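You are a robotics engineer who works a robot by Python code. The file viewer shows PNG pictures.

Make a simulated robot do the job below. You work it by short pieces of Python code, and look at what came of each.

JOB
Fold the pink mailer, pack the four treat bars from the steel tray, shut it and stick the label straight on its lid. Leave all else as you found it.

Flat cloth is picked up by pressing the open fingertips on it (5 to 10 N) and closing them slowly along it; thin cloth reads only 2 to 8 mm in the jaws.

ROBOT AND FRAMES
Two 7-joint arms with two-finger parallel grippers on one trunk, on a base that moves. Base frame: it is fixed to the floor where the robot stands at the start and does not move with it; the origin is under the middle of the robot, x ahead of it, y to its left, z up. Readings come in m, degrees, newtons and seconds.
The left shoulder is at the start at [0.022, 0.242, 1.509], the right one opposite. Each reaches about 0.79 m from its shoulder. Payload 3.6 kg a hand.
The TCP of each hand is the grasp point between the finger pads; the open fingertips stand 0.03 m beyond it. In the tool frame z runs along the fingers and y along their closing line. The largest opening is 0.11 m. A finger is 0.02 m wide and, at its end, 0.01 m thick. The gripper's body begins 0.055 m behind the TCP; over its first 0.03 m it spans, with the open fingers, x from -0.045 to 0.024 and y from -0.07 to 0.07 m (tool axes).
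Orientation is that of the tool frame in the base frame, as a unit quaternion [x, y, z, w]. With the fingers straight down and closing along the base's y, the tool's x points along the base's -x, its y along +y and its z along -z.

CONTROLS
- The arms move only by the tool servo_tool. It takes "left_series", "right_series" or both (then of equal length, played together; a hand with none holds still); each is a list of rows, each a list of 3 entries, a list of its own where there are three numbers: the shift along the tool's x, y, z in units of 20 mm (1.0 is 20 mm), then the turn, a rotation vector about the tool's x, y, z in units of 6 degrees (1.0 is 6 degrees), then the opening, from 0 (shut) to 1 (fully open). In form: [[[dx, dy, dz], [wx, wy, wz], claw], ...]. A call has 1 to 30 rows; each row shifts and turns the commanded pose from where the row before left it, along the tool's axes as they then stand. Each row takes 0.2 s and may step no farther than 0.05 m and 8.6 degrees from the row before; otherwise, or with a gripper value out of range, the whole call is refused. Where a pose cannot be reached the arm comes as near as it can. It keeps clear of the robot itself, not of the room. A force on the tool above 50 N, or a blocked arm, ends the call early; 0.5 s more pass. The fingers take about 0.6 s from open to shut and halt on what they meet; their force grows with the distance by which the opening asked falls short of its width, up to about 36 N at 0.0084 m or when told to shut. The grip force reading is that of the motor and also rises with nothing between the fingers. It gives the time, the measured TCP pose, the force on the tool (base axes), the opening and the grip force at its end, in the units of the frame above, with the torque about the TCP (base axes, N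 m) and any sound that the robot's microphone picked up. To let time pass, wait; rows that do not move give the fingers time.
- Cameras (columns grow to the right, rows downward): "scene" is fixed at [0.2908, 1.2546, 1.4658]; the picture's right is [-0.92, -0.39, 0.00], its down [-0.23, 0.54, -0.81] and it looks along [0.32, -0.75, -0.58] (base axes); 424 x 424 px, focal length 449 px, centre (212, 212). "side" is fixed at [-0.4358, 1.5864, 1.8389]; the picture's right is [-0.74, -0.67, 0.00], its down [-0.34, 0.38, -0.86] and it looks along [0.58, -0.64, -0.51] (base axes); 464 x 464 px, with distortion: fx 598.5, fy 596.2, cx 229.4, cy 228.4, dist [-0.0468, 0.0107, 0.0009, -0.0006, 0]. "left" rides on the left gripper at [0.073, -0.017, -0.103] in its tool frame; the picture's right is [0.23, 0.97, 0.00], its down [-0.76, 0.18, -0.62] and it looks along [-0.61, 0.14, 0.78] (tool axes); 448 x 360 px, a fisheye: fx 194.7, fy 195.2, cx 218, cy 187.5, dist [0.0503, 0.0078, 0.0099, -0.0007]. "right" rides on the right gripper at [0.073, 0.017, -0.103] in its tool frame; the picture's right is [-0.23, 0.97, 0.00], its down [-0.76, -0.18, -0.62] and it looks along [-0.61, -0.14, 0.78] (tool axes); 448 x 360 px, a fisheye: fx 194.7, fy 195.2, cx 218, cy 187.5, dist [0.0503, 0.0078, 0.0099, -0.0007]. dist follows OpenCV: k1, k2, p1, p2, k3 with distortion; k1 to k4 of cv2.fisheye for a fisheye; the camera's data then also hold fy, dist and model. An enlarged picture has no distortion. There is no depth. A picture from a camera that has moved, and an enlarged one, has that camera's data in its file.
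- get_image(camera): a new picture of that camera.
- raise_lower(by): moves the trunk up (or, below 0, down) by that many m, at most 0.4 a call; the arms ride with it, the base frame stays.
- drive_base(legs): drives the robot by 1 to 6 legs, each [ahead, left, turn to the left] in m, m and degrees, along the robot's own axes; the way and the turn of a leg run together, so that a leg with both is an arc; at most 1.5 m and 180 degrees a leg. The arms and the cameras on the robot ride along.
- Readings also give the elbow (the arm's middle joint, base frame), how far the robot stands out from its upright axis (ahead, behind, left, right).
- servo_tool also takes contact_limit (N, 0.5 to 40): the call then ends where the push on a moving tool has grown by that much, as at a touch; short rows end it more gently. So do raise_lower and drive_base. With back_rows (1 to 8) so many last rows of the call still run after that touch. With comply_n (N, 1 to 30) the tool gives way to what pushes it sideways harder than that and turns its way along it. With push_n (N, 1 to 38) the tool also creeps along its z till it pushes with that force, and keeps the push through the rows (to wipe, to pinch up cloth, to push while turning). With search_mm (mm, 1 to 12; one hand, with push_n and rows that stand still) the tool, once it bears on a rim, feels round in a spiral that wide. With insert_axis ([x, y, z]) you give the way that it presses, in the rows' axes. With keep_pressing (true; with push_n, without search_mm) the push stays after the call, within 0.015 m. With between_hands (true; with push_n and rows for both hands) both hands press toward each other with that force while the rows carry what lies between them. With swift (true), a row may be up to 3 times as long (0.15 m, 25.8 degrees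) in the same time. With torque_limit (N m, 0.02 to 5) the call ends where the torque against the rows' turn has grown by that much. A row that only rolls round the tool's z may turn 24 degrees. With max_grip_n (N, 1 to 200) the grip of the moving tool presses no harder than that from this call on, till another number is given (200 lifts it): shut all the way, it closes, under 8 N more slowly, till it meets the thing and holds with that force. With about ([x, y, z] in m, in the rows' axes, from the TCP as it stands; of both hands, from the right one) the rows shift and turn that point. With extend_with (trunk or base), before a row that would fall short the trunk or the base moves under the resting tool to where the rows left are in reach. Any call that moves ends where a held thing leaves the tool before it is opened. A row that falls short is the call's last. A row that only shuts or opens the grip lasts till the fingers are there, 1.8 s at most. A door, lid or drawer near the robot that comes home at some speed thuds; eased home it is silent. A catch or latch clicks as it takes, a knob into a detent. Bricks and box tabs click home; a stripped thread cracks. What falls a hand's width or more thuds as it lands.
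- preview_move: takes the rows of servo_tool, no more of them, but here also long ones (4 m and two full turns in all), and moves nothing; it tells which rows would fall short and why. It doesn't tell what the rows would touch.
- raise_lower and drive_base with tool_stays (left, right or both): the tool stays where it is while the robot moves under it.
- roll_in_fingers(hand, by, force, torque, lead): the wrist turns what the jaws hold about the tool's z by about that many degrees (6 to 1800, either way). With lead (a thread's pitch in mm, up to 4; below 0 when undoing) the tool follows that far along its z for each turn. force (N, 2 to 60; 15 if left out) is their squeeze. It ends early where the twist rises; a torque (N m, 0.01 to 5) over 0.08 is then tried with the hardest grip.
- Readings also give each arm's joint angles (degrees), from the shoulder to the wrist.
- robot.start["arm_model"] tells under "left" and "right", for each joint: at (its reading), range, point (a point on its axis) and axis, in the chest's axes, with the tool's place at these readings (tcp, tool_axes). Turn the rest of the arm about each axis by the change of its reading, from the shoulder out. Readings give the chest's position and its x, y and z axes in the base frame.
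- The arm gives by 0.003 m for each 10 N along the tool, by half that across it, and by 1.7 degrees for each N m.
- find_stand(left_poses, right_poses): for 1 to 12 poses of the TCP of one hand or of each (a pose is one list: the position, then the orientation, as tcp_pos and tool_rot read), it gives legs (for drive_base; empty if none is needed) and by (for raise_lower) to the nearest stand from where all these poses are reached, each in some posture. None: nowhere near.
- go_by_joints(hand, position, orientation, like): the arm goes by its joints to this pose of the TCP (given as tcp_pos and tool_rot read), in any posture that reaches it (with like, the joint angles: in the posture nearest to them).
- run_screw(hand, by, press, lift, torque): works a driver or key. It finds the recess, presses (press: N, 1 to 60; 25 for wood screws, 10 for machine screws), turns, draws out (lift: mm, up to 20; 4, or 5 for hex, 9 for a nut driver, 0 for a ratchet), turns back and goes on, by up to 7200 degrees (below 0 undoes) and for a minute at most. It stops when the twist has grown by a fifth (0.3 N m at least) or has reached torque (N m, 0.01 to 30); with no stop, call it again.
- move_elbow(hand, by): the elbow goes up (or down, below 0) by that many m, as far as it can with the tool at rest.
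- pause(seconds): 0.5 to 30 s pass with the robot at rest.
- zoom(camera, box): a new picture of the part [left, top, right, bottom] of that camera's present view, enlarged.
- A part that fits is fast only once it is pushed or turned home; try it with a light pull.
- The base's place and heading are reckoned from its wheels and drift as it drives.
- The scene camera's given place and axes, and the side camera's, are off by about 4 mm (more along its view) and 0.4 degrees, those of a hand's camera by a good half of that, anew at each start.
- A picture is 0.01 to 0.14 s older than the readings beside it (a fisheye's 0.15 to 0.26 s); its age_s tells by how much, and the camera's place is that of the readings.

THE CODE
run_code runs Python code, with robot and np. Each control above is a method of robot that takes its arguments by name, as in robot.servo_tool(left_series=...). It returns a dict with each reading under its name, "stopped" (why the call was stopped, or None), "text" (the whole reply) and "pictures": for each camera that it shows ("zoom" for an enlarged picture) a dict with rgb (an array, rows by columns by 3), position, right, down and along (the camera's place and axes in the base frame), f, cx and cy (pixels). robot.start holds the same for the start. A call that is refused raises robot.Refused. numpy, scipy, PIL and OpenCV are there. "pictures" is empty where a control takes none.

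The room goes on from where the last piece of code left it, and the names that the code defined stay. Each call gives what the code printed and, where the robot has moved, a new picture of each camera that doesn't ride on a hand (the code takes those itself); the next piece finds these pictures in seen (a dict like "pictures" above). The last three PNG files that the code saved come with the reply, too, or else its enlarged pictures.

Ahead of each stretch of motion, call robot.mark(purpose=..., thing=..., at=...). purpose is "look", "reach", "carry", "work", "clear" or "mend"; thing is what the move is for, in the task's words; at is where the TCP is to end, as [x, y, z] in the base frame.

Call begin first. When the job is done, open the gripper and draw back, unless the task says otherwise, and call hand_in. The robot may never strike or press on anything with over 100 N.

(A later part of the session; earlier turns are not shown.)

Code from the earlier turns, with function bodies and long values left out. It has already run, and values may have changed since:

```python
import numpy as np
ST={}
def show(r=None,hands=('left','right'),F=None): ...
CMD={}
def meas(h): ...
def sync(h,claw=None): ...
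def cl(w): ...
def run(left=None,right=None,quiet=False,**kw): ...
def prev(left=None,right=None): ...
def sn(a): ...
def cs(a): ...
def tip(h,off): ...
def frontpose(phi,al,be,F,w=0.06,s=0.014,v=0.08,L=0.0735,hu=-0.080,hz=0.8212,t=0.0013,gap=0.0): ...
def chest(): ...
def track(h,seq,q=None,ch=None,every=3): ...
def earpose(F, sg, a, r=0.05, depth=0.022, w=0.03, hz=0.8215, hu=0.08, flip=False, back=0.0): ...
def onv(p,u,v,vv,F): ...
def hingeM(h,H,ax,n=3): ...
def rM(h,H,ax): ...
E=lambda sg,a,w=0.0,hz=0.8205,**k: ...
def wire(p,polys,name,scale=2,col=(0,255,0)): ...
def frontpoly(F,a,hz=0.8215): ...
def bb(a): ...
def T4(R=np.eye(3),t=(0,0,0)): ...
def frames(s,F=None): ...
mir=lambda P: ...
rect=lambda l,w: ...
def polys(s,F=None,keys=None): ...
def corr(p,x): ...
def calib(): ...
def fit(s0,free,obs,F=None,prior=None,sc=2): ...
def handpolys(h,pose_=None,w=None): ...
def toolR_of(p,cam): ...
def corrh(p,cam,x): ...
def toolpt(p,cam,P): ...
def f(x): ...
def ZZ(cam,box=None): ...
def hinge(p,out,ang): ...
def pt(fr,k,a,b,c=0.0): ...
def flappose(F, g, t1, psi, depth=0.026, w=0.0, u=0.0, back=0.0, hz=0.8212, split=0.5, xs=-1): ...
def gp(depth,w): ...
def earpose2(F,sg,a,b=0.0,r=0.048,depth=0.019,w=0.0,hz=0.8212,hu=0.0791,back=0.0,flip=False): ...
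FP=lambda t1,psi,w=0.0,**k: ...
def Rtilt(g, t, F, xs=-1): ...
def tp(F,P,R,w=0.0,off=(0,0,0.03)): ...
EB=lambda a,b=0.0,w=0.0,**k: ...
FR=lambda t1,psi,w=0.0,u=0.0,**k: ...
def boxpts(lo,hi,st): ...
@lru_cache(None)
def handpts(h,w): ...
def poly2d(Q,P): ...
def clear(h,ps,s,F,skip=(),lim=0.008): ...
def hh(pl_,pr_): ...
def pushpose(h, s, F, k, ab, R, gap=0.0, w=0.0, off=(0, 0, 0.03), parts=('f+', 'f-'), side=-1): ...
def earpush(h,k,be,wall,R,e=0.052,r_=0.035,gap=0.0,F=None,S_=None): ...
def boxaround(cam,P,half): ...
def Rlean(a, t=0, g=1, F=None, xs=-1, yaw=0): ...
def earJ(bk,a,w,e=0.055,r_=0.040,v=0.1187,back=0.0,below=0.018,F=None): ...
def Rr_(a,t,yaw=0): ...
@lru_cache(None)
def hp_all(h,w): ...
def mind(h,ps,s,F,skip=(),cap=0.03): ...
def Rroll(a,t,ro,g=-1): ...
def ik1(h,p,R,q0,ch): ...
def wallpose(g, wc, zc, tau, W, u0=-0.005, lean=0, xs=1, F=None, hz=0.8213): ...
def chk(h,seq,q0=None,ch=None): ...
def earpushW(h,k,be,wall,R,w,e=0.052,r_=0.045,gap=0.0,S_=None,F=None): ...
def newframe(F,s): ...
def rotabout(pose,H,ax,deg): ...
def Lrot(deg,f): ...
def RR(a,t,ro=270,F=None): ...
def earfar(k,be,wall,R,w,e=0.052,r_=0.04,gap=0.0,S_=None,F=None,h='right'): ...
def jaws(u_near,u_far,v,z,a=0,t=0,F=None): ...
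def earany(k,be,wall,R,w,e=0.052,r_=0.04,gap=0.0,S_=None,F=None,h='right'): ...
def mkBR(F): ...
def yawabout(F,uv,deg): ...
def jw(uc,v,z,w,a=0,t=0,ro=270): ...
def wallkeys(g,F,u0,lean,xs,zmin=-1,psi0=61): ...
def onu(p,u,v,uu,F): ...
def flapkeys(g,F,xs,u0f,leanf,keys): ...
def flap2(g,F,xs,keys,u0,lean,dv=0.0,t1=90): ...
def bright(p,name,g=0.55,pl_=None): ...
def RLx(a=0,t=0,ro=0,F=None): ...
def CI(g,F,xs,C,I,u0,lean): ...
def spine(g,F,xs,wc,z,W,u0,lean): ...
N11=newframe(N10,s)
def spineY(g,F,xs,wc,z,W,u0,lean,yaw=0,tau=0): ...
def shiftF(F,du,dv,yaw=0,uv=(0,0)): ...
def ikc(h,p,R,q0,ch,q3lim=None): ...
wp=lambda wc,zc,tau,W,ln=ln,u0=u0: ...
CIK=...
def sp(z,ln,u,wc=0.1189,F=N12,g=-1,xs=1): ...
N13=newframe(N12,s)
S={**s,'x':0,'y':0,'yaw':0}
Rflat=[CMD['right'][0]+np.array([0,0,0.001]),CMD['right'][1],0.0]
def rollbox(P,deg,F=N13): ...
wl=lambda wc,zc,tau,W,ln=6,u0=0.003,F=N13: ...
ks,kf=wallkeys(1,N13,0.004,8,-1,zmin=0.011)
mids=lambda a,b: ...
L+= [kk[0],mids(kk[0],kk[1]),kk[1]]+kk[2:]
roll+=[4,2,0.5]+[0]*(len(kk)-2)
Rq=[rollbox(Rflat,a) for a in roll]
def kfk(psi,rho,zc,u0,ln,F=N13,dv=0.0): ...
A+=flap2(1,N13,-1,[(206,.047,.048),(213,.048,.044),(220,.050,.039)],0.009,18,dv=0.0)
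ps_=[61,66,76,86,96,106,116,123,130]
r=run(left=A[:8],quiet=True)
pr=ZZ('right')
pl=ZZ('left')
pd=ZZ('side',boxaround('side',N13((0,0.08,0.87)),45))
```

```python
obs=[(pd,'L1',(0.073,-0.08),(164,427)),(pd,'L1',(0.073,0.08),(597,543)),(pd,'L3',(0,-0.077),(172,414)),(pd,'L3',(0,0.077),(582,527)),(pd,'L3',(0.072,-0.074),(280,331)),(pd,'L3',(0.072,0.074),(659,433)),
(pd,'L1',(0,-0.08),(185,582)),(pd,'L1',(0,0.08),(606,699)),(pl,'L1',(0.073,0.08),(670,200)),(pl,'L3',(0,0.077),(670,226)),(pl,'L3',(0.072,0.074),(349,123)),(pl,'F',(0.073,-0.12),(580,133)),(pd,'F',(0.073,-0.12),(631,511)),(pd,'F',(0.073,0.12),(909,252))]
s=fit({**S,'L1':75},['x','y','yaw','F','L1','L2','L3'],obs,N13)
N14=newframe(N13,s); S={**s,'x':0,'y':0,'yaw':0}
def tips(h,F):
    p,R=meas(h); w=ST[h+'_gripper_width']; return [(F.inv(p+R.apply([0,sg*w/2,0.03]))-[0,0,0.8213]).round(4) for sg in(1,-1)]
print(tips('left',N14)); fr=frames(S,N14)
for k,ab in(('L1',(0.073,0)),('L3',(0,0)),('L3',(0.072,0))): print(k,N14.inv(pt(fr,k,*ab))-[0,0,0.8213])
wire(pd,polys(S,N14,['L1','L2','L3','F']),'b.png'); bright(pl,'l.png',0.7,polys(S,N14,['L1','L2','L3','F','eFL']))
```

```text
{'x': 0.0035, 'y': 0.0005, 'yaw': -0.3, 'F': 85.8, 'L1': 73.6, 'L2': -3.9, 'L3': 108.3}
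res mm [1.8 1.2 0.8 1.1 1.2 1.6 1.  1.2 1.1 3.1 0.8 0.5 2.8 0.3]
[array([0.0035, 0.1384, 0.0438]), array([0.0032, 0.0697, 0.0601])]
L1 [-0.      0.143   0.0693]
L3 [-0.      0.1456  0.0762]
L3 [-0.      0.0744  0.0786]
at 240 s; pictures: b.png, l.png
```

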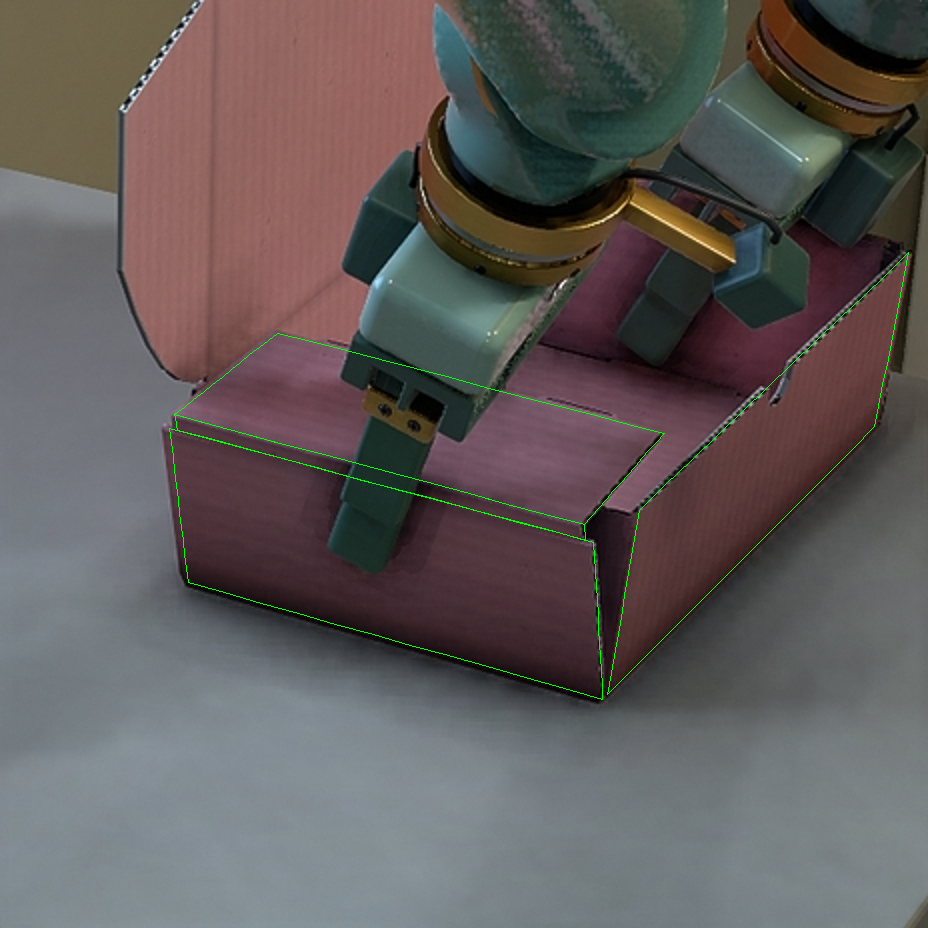

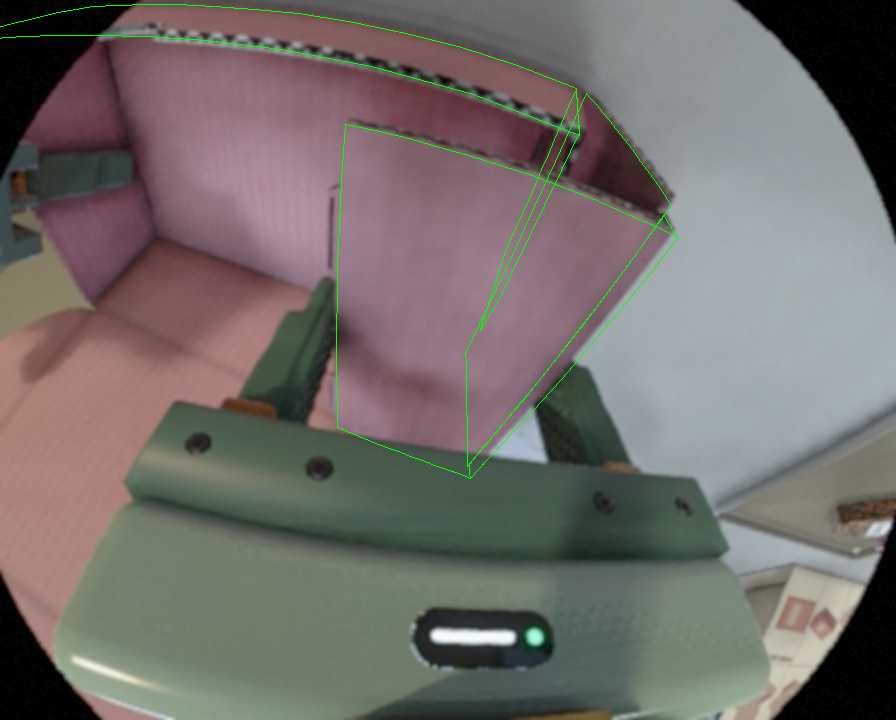

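```python
wl=lambda wc,zc,tau,W,ln=15,u0=0.004,F=None: wallpose(1,wc,zc,tau,W,u0,ln,-1,F or N14)
K_=[wl(0.141,0.044,15,0.085,17),wl(0.141,0.045,20,0.102,17),wl(0.139,0.047,27,0.11,16),wl(0.138,0.048,34,0.11,15),wl(0.137,0.049,41,0.11,14),wl(0.133,0.050,45,0.106,13),wl(0.128,0.051,46,0.096,12),wl(0.1245,0.052,45.5,0.084,12),wl(0.1238,0.052,43,0.072,12)]
kfk=lambda psi,rho,zc,u0,ln,F=None,dv=0.0: CI(1,F or N14,-1,np.array([0.1238-dv,zc]),np.array([0.1226+0.0074*cs(90+max(0,psi-65)/2),0.0722+0.0074*sn(90+max(0,psi-65)/2)])+rho*np.array([cs(90+psi),sn(90+psi)])+0.0012*np.array([sn(90+psi),-cs(90+psi)]),u0,ln)
K_+=[kfk(77,0.049,0.052,0.004,12)]*2
t1s=[73,73,73,74,75,79,85,89,90,90,90]
for P,t1 in zip(K_,t1s):
    print(t1,round(P[2]*.11,3),clear('left',P,{**S,'L1':t1,'L2':0,'L3':72},N14,lim=0.006),hh(P,CMD['right']))
prev(left=K_); print([round(np.degrees((a[1].inv()*b[1]).magnitude()),1) for a,b in zip([CMD['left']]+K_,K_)],[round(np.linalg.norm(a[0]-b[0]),3) for a,b in zip([CMD['left']]+K_,K_)])
```

```text
73 0.085 [('f+', 'L1', 2.6), ('f+', 'L2', 2.4), ('f+', 'L3', 3.2)] 0.114
73 0.102 [('f+', 'L1', 3.1), ('f+', 'L2', 4.4), ('f+', 'L3', 5.7)] 0.1
73 0.11 [('f+', 'L1', 0.2), ('f+', 'L2', 4.6)] 0.095
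74 0.11 [('f+', 'L1', 0.0)] 0.101
75 0.11 [('f+', 'L1', 0.0)] 0.11
79 0.106 [('f+', 'L1', 0.0)] 0.115
85 0.096 [('f+', 'L1', 0.0)] 0.118
89 0.084 [('f+', 'eFL', 3.6), ('f+', 'eBL', 5.1), ('f+', 'L1', 0.0)] 0.122
90 0.072 [('f+', 'eFL', 3.0), ('f+', 'eBL', 4.4), ('f+', 'L1', 0.0), ('f-', 'L3', 1.4)] 0.127
90 0.063 [('f+', 'eFL', 3.0), ('f+', 'eBL', 4.2), ('f+', 'L1', 0.0), ('f-', 'L3', 0.0)] 0.13
90 0.063 [('f+', 'eFL', 3.0), ('f+', 'eBL', 4.2), ('f+', 'L1', 0.0), ('f-', 'L3', 0.0)] 0.13
preview left 11 every row is in reach
[np.float64(1.5), np.float64(5.0), np.float64(7.1), np.float64(7.1), np.float64(7.1), np.float64(4.1), np.float64(1.4), np.float64(0.5), np.float64(2.5), np.float64(4.2), np.float64(0.0)] [np.float64(0.006), np.float64(0.008), np.float64(0.008), np.float64(0.008), np.float64(0.007), np.float64(0.002), np.float64(0.002), np.float64(0.003), np.float64(0.005), np.float64(0.003), np.float64(0.0)]
at 240 s; pictures: scene, side
```

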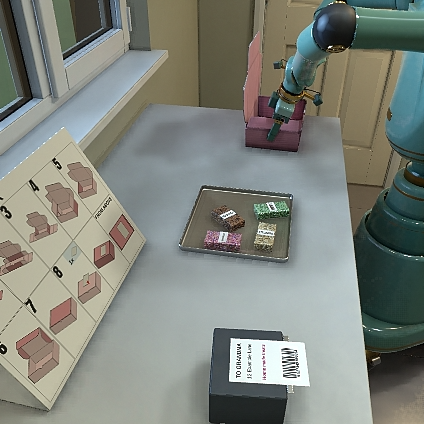

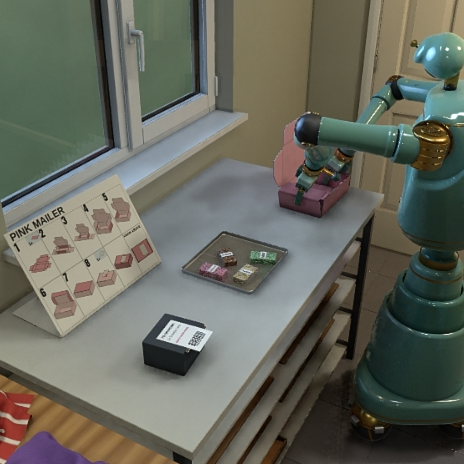

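```python
seq=[[CMD['left'][0],CMD['left'][1],cl(0.08)]]+K_
robot.mark(purpose='mend',thing='left inner flap of the pink mailer',at=[float(x) for x in seq[-1][0]])
r=run(left=seq,quiet=True,max_grip_n=200); show(F=N14); print(r.get('heard'),tips('left',N14))
for h in('left',): print((meas(h)[0]-CMD[h][0])@N11.R, np.degrees((CMD[h][1].inv()*meas(h)[1]).as_rotvec()))
S.update(L1=90,L2=6,L3=71,eFL=90)
pl=ZZ('left'); bright(pl,'l.png',0.7,polys(S,N14,['L1','L2','L3','base']))
pd=ZZ('side',boxaround('side',N14((0,0.08,0.87)),45)); wire(pd,polys(S,N14,['L1','L2','L3']),'b.png')
```

```text
t 243.1 stopped: None
  left tcp(box) [-0.0032  0.1178  0.9172] F [-0.7077  2.2626 -0.5   ] T [0.0662 0.0287 0.02  ] w 0.0641 gf 0.8 
     q [101.3, 33.3, -125.3, 103.5, 97.6, -20.1, 71.5] elbow [0.4042, 0.3286, 1.2215]
  right tcp(box) [-0.0034 -0.1208  0.8615] F [-1.1343 -3.453   6.    ] T [-0.0915  0.6162  0.01  ] w 0.0092 gf 18.3 
     q [89.8, 39.3, -117.6, 113.3, -158.8, 74.7, 74.9] elbow [0.5609, -0.4658, 1.1682]
None [array([0.003 , 0.1247, 0.053 ]), array([0.0031, 0.0744, 0.0927])]
[-0.0009  0.0003  0.0012] [-0.5257  0.0392  0.014 ]
at 243 s; pictures: scene, side, l.png, b.png
```

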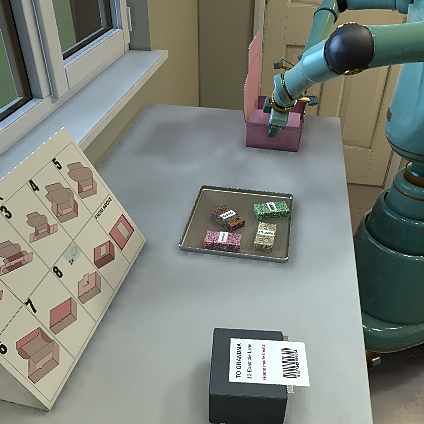

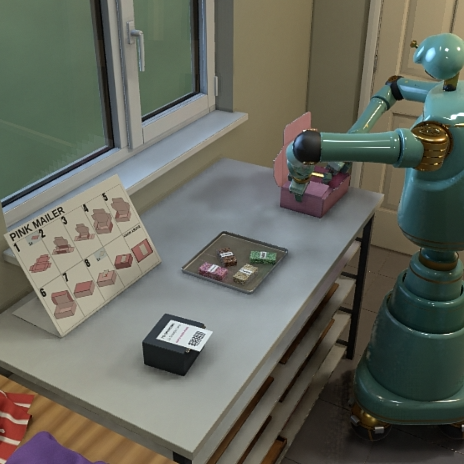

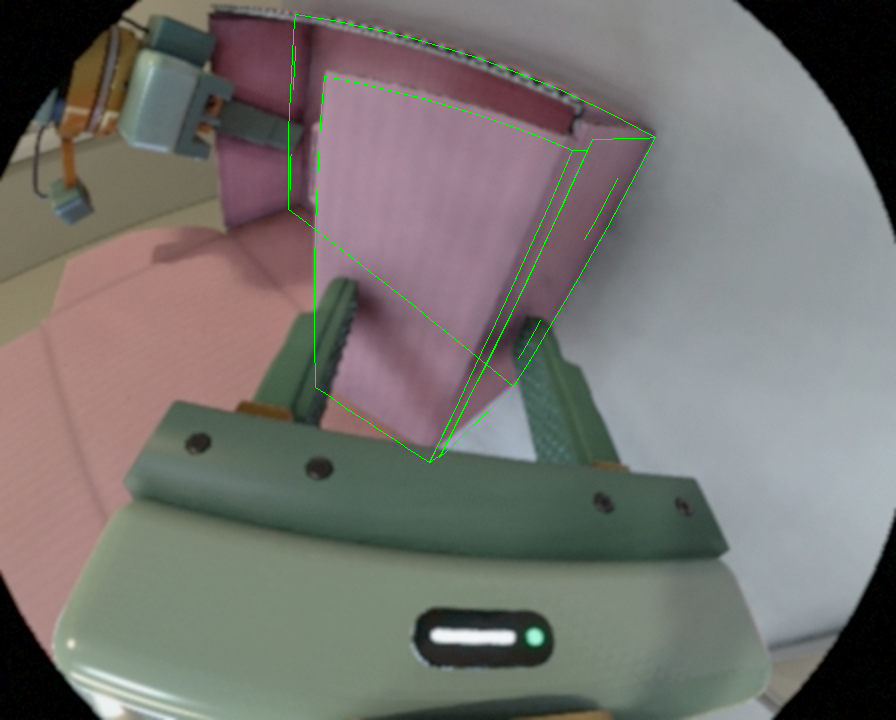

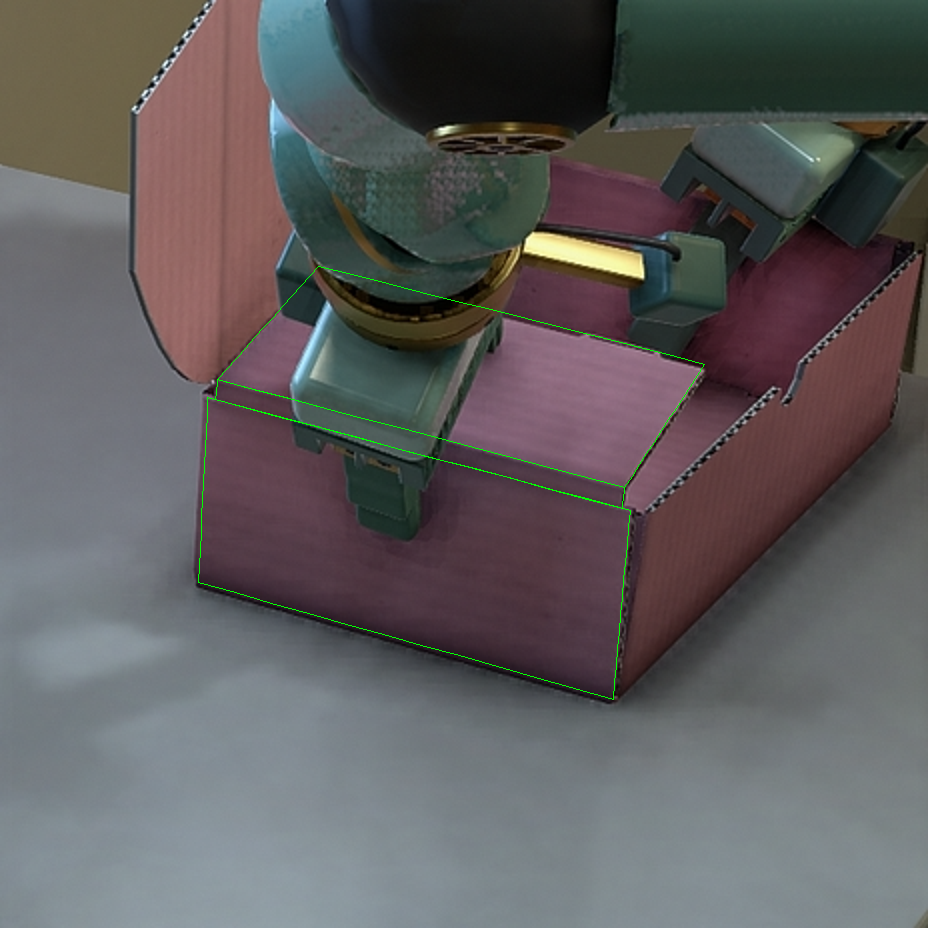

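```python
A=[kfk(85,0.048,0.051,0.004,13.5),kfk(93,0.047,0.050,0.005,15),kfk(101,0.046,0.050,0.005,16.5),kfk(109,0.046,0.049,0.006,18)]
A+=flap2(1,N14,-1,[(206,.046,.047),(213,.047,.044),(220,.050,.039)],0.007,19,dv=0.0)
print([round(P[2]*.11,3) for P in A],[round(np.degrees((a[1].inv()*b[1]).magnitude()),1) for a,b in zip([CMD['left']]+A,A)]); prev(left=A)
robot.mark(purpose='work',thing='left inner flap of the pink mailer',at=[float(x) for x in A[-1][0]])
r=run(left=A,quiet=True); show(F=N14); print(r.get('heard'),tips('left',N14))
for h in('left',): print((meas(h)[0]-CMD[h][0])@N11.R, np.degrees((CMD[h][1].inv()*meas(h)[1]).as_rotvec()))
S.update(L1=90,L2=30,L3=100,eFL=90)
pl=ZZ('left'); bright(pl,'l.png',0.7,polys(S,N14,['L1','L2','L3','base']))
pd=ZZ('side',boxaround('side',N14((0,0.08,0.87)),45)); wire(pd,polys(S,N14,['L1','L2','L3']),'b.png')
```

```text
[0.061, 0.057, 0.053, 0.051, 0.045, 0.043, 0.041] [np.float64(5.0), np.float64(4.9), np.float64(5.7), np.float64(5.4), np.float64(1.6), np.float64(2.5), np.float64(1.8)]
preview left 7 every row is in reach
t 245.0 stopped: stopped in row 7 (left hand): the held thing left the tool; the commanded pose is now the measured one
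  left tcp(box) [-0.0034  0.1114  0.8974] F [0.652  1.9144 0.4   ] T [ 0.0143 -0.0331  0.04  ] w 0.0445 gf 1.6 
     q [104.9, 20.0, -127.4, 105.6, 75.0, -48.0, 113.7] elbow [0.4424, 0.2706, 1.2388]
  right tcp(box) [-0.003  -0.1212  0.8609] F [-0.8493 -0.7607  1.1   ] T [0.0688 0.2111 0.06  ] w 0.0092 gf 18.4 
     q [90.0, 39.6, -117.5, 113.4, -158.3, 74.6, 74.5] elbow [0.5595, -0.4678, 1.1724]
None [array([0.0063, 0.1263, 0.0433]), array([0.0063, 0.0831, 0.0538])]
[0. 0. 0.] [0. 0. 0.]
at 245 s; pictures: scene, side, l.png, b.png
```

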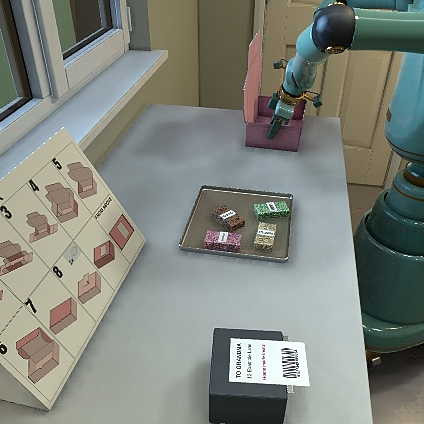

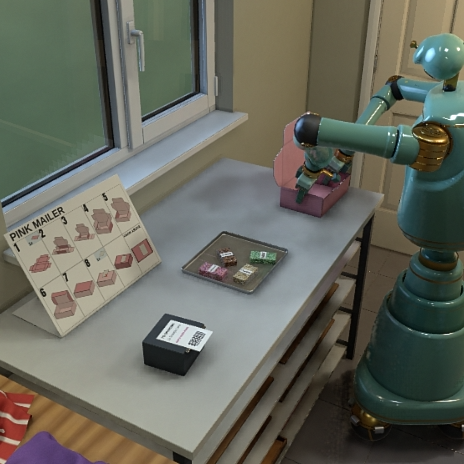

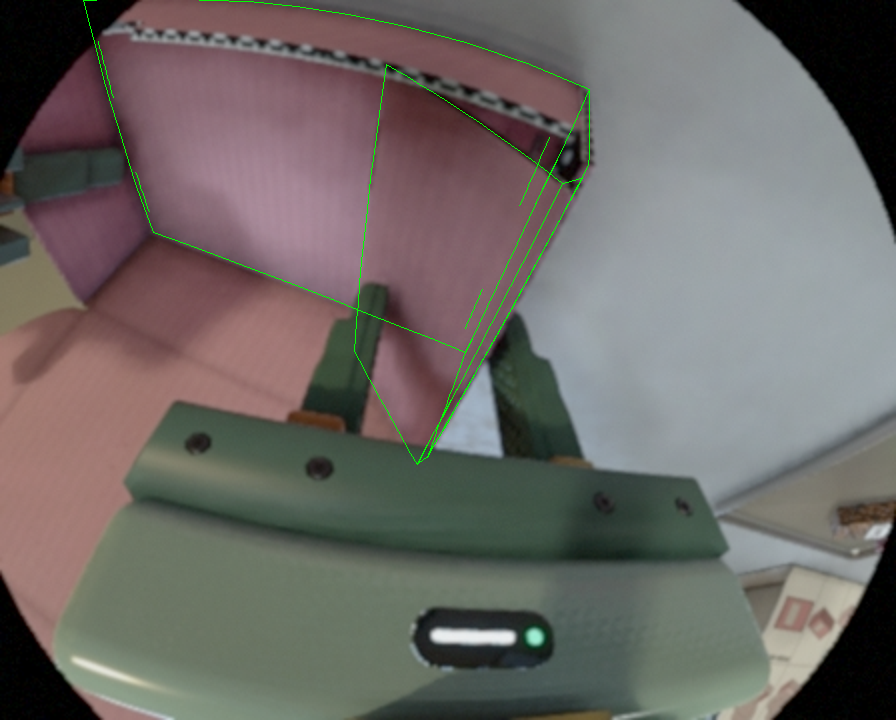

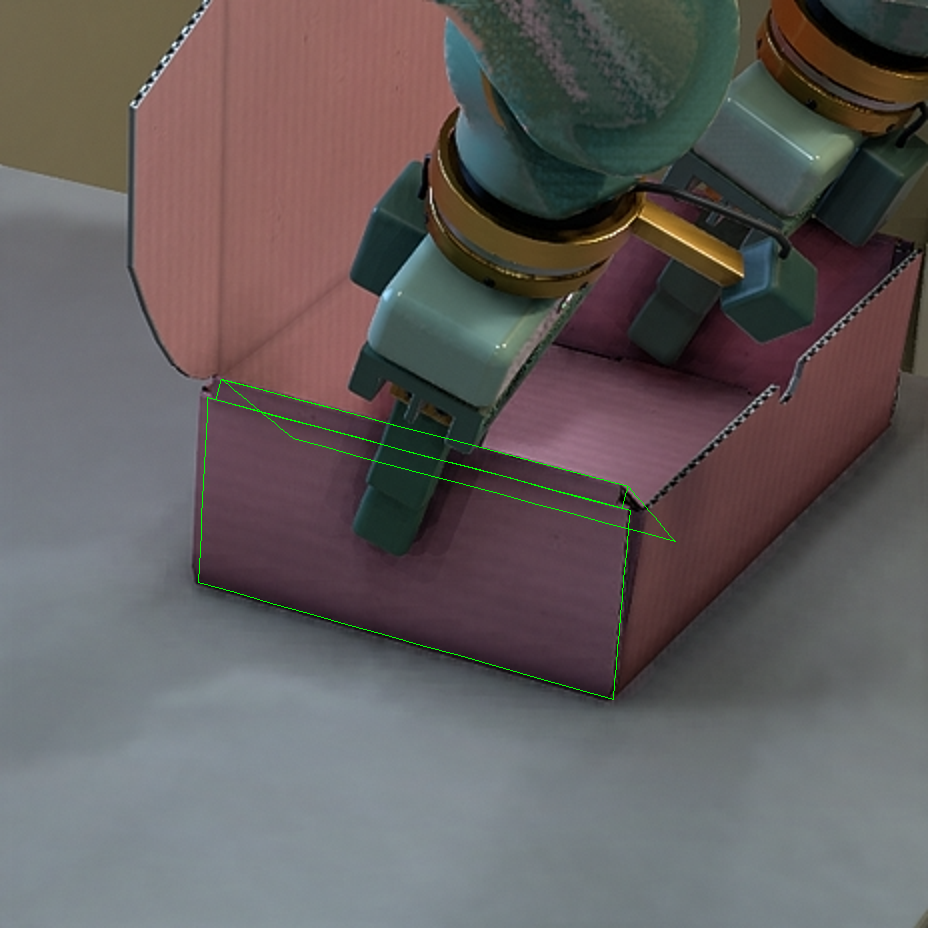

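```python
sync('right',0.0)
lns=np.linspace(20,28,7); us=np.linspace(0.008,0.016,7)
A=flap2(1,N14,-1,[(220,.050,.039)],0.007,19,dv=-0.0005)+[CI(1,N14,-1,(C[0]-0.0003,C[1]),I,u_,l_) for (C,I),l_,u_ in zip(CIK,lns,us)]
A.append(list(A[-1]))
print([round(P[2]*.11,3) for P in A],[round(np.degrees((a[1].inv()*b[1]).magnitude()),1) for a,b in zip([CMD['left']]+A,A)]); prev(left=A)
print(clear('left',A[-1],{**S,'L2':60,'L3':120},N14,lim=0.012))
r=run(left=A,quiet=True); show(F=N14); print(r.get('heard'),tips('left',N14))
for h in('left',): print((meas(h)[0]-CMD[h][0])@N11.R, np.degrees((CMD[h][1].inv()*meas(h)[1]).as_rotvec()))
S.update(L1=90,L2=60,L3=120,eFL=90)
pl=ZZ('left'); bright(pl,'l.png',0.6); pr=ZZ('right',[0,120,130,330]); bright(pr,'r.png',0.6)
```

```text
[0.041, 0.036, 0.032, 0.026, 0.022, 0.017, 0.013, 0.009, 0.009] [np.float64(0.5), np.float64(2.2), np.float64(1.4), np.float64(2.7), np.float64(2.8), np.float64(4.1), np.float64(4.3), np.float64(3.0), np.float64(0.0)]
preview left 9 every row is in reach
[('f+', 'eFL', 3.4), ('f+', 'eBL', 3.4), ('f+', 'L1', 0.0), ('f+', 'L2', 0.0), ('f+', 'L3', 5.8), ('f-', 'eFL', 3.2), ('f-', 'eBL', 3.2), ('f-', 'L1', 7.2), ('f-', 'L2', 1.4), ('f-', 'L3', 0.8), ('body', 'L2', 9.0), ('body', 'L3', 9.9)]
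t 247.7 stopped: None
  left tcp(box) [0.     0.1158 0.8722] F [-2.8091  1.3224  6.3   ] T [-0.1655  0.0402 -0.14  ] w 0.0112 gf 4.7 
     q [98.8, 14.4, -126.2, 103.9, 68.1, -69.1, 126.1] elbow [0.4568, 0.2425, 1.2105]
  right tcp(box) [-0.0034 -0.1212  0.8609] F [ 0.9672 -2.5129 -0.9   ] T [-0.0277 -0.0966 -0.23  ] w 0.0092 gf 18.8 
     q [89.9, 39.3, -117.4, 113.0, -157.7, 74.8, 74.5] elbow [0.5625, -0.4669, 1.1728]
None [array([0.0141, 0.1213, 0.0244]), array([0.014 , 0.1101, 0.0244])]
[-0.0019 -0.003   0.0024] [0.1465 0.1213 0.3122]
at 248 s; pictures: scene, side, l.png, r.png
```

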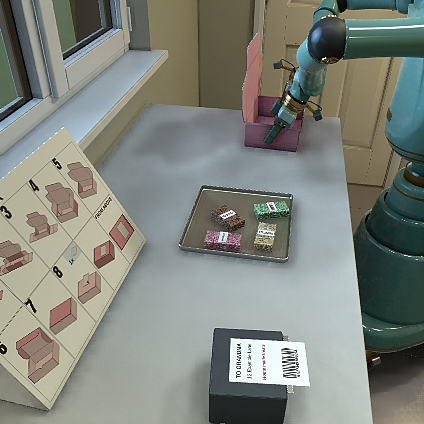

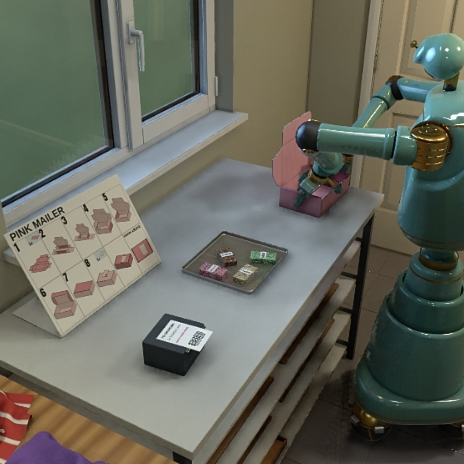

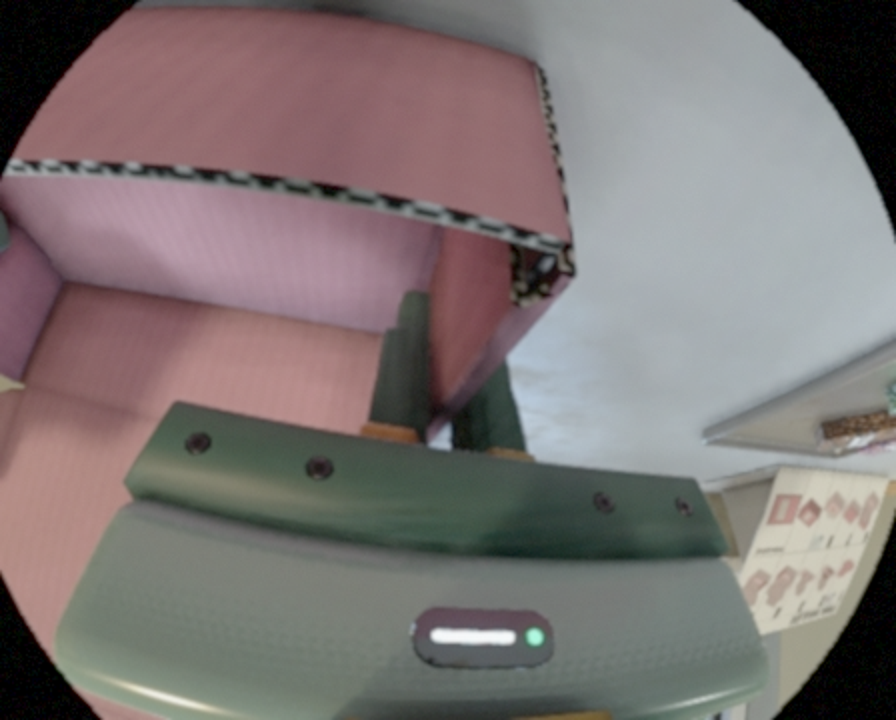

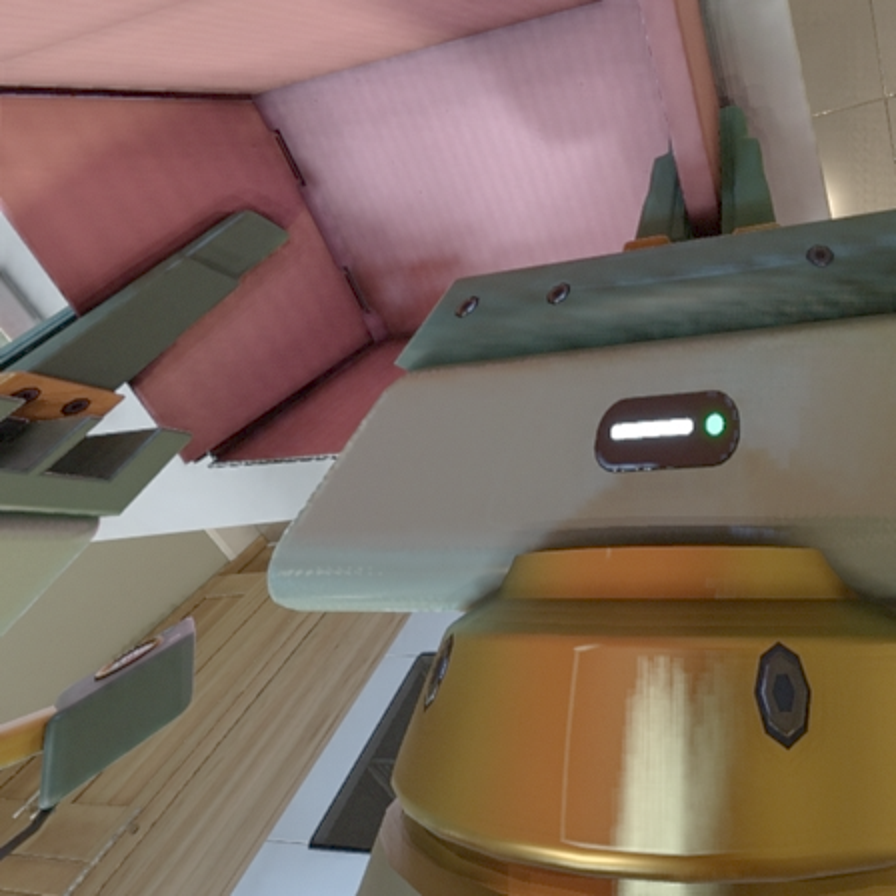

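```python
spl=lambda z,ln=28,u=0.016,wc=0.1182: spine(1,N14,-1,wc,z,0.0,u,ln)
seq=[spl(z) for z in(0.021,0.018,0.015,0.012,0.0095,0.0075,0.006)]
robot.mark(purpose='work',thing='left side wall of the pink mailer',at=[float(x) for x in seq[-1][0]])
r=run(left=seq,quiet=True,max_grip_n=4); show(F=N14); print(r.get('heard'),tips('left',N14))
for h in('left',): print((meas(h)[0]-CMD[h][0])@N11.R, np.degrees((CMD[h][1].inv()*meas(h)[1]).as_rotvec()))
pl=ZZ('left'); bright(pl,'l.png',0.6); pr=ZZ('right',[0,140,100,240]); bright(pr,'r.png',0.6)
```

```text
t 249.2 stopped: None
  left tcp(box) [0.0008 0.1182 0.859 ] F [-1.5407  4.9544 15.7   ] T [-0.0932  0.3828 -0.16  ] w 0.0112 gf 5.7 
     q [96.9, 14.0, -126.4, 102.3, 66.8, -68.7, 126.0] elbow [0.4571, 0.2425, 1.1986]
  right tcp(box) [-0.0022 -0.1215  0.8611] F [ 1.0926 -2.9422  1.6   ] T [ 0.0196  0.22   -0.13  ] w 0.0092 gf 19.0 
     q [89.8, 39.4, -117.3, 112.9, -157.6, 74.5, 74.3] elbow [0.5625, -0.4669, 1.1728]
None [array([0.0148, 0.1237, 0.0112]), array([0.0148, 0.1125, 0.0112])]
[-0.0011 -0.      0.0052] [0.1465 0.1213 0.3122]
at 249 s; pictures: scene, side, l.png, r.png
```

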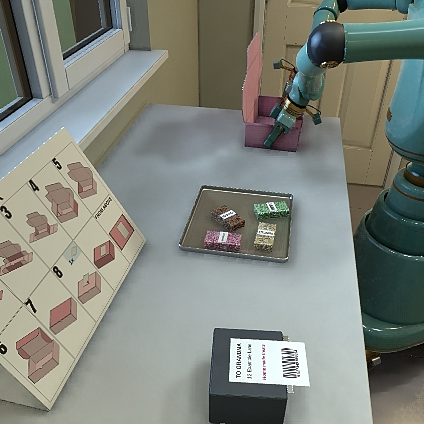

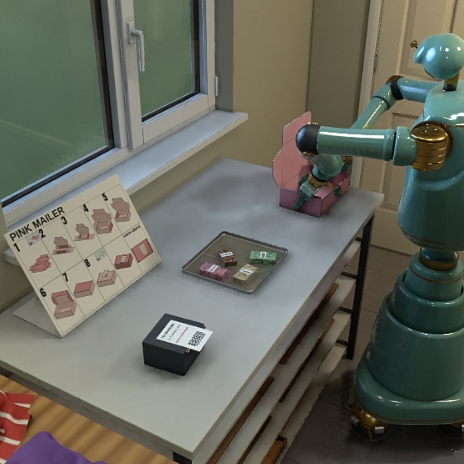

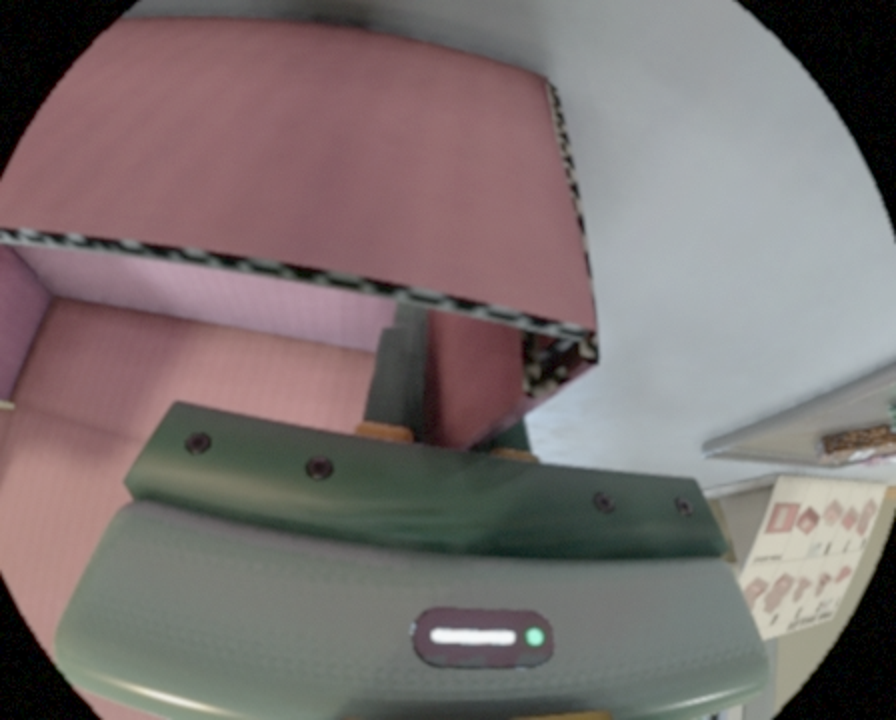

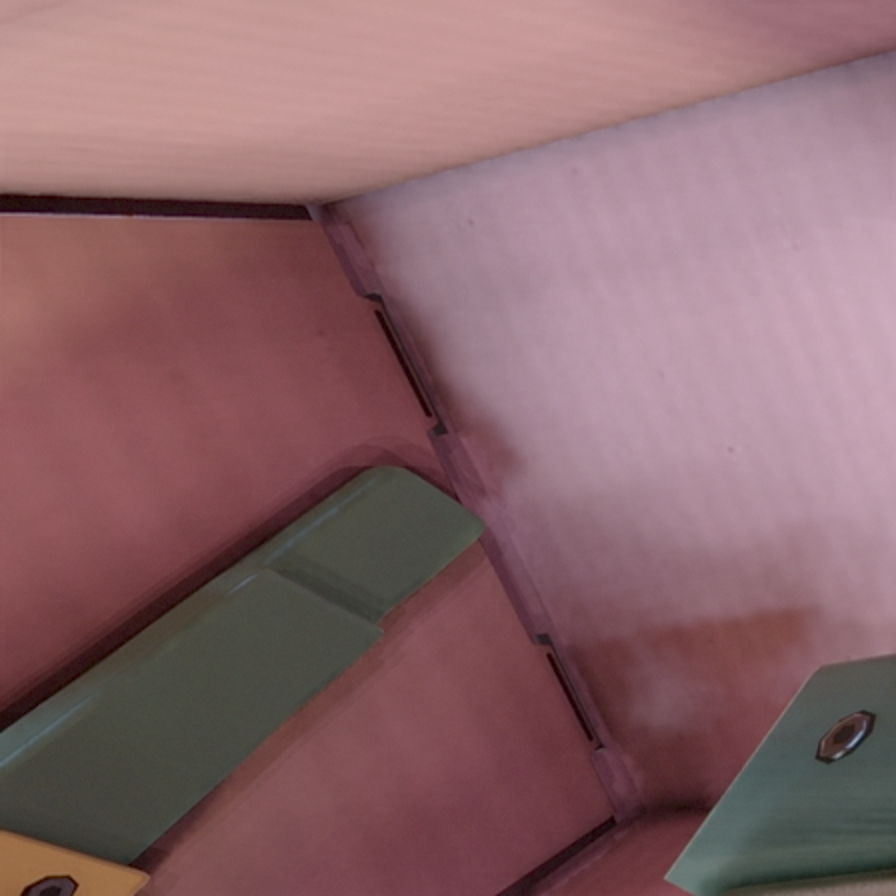

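```python
seq=[spl(z,wc=0.1188) for z in(0.0055,0.004,0.0025,0.001)]
r=run(left=seq,quiet=True,max_grip_n=5); show(F=N14); print(r.get('heard'),tips('left',N14))
for h in('left',): print((meas(h)[0]-CMD[h][0])@N11.R, np.degrees((CMD[h][1].inv()*meas(h)[1]).as_rotvec()))
pl=ZZ('left'); bright(pl,'l.png',0.6); pr=ZZ('right',[0,140,100,240]); bright(pr,'r.png',0.6)
```

```text
t 250.3 stopped: None
  left tcp(box) [0.0014 0.1166 0.8573] F [-1.3348  4.4089 25.    ] T [-0.0049  0.9257  0.01  ] w 0.0111 gf 5.3 
     q [96.7, 13.9, -126.4, 101.7, 67.6, -68.3, 125.2] elbow [0.4546, 0.2419, 1.1991]
  right tcp(box) [-0.0026 -0.1216  0.8611] F [ 1.5662 -2.0117  1.    ] T [ 0.0186  0.3828 -0.23  ] w 0.0092 gf 18.9 
     q [89.8, 39.3, -117.3, 112.8, -157.6, 74.6, 74.4] elbow [0.5625, -0.4669, 1.1728]
None [array([0.0151, 0.1222, 0.0093]), array([0.015 , 0.1111, 0.0093])]
[-0.0005 -0.0022  0.0085] [0.0241 0.9294 0.1181]
at 251 s; pictures: scene, side, l.png, r.png
```

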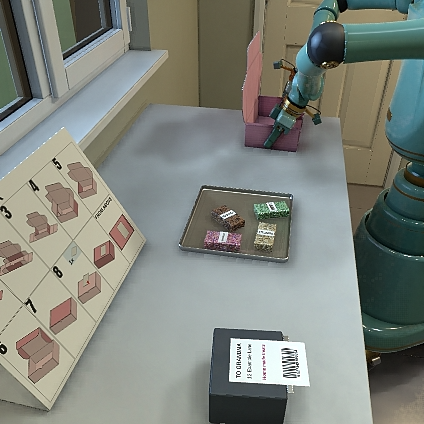

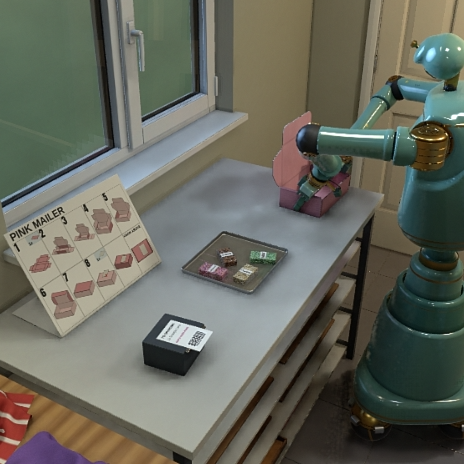

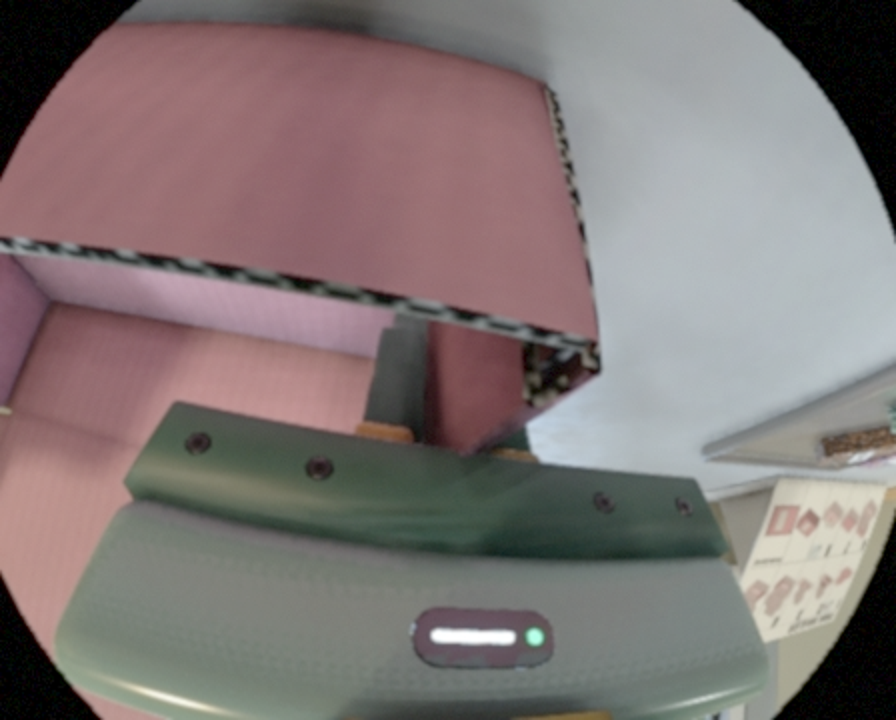

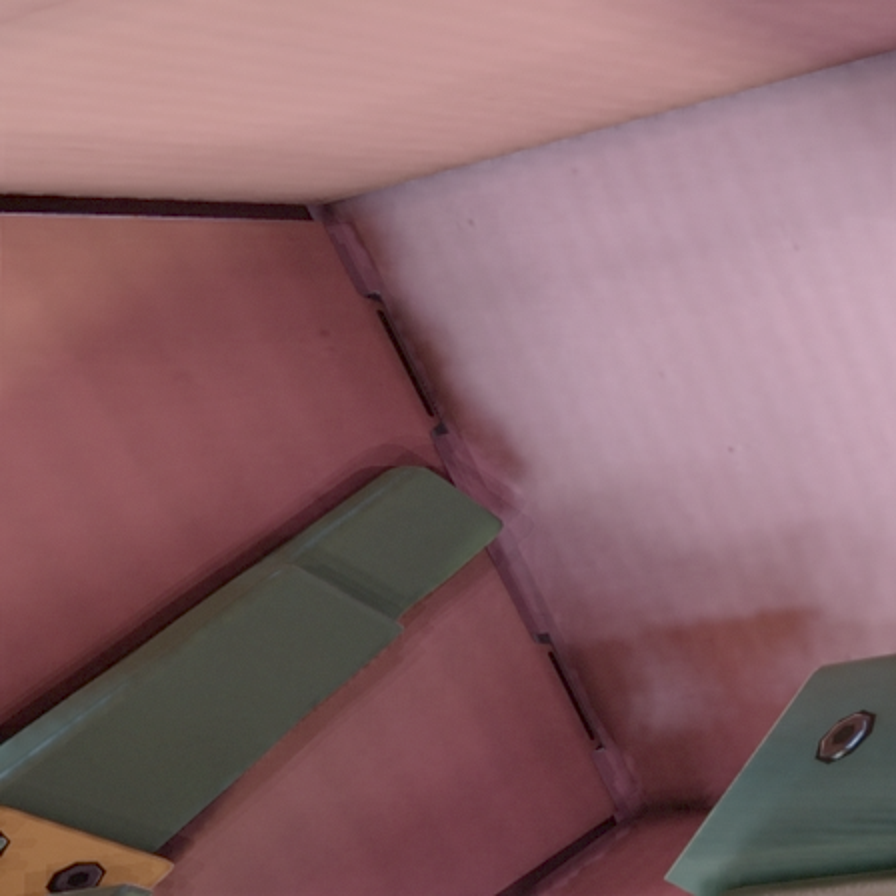

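```python
seq=[spl(z,ln=l_,wc=0.1188) for z,l_ in((0.0004,28.5),(-0.0003,29),(-0.001,29.5))]
seq.append(seq[-1]); prev(left=seq)
r=run(left=seq,quiet=True); show(F=N14); print(r.get('heard'),tips('left',N14))
for h in('left',): print((meas(h)[0]-CMD[h][0])@N11.R, np.degrees((CMD[h][1].inv()*meas(h)[1]).as_rotvec()))
pl=ZZ('left'); bright(pl,'l.png',0.6); pr=ZZ('right',[0,140,100,240]); bright(pr,'r.png',0.6)
```

```text
preview left 4 every row is in reach
t 251.6 stopped: None
  left tcp(box) [-0.0001  0.1172  0.8579] F [ 1.8679  3.0151 26.9   ] T [-0.0775  1.1421  0.03  ] w 0.0115 gf 6.5 
     q [96.4, 13.8, -126.4, 101.8, 66.6, -68.8, 126.2] elbow [0.4554, 0.2407, 1.1981]
  right tcp(box) [-0.0028 -0.1217  0.8611] F [ 0.6001 -1.7349  0.2   ] T [ 0.0499  0.4991 -0.16  ] w 0.0092 gf 18.6 
     q [89.8, 39.4, -117.3, 112.9, -157.7, 74.6, 74.5] elbow [0.5625, -0.4669, 1.1728]
None [array([0.0139, 0.123 , 0.0101]), array([0.0139, 0.1115, 0.0101])]
[-0.0013 -0.0016  0.0115] [-0.0469  1.6187  0.0082]
at 252 s; pictures: scene, side, l.png, r.png
```

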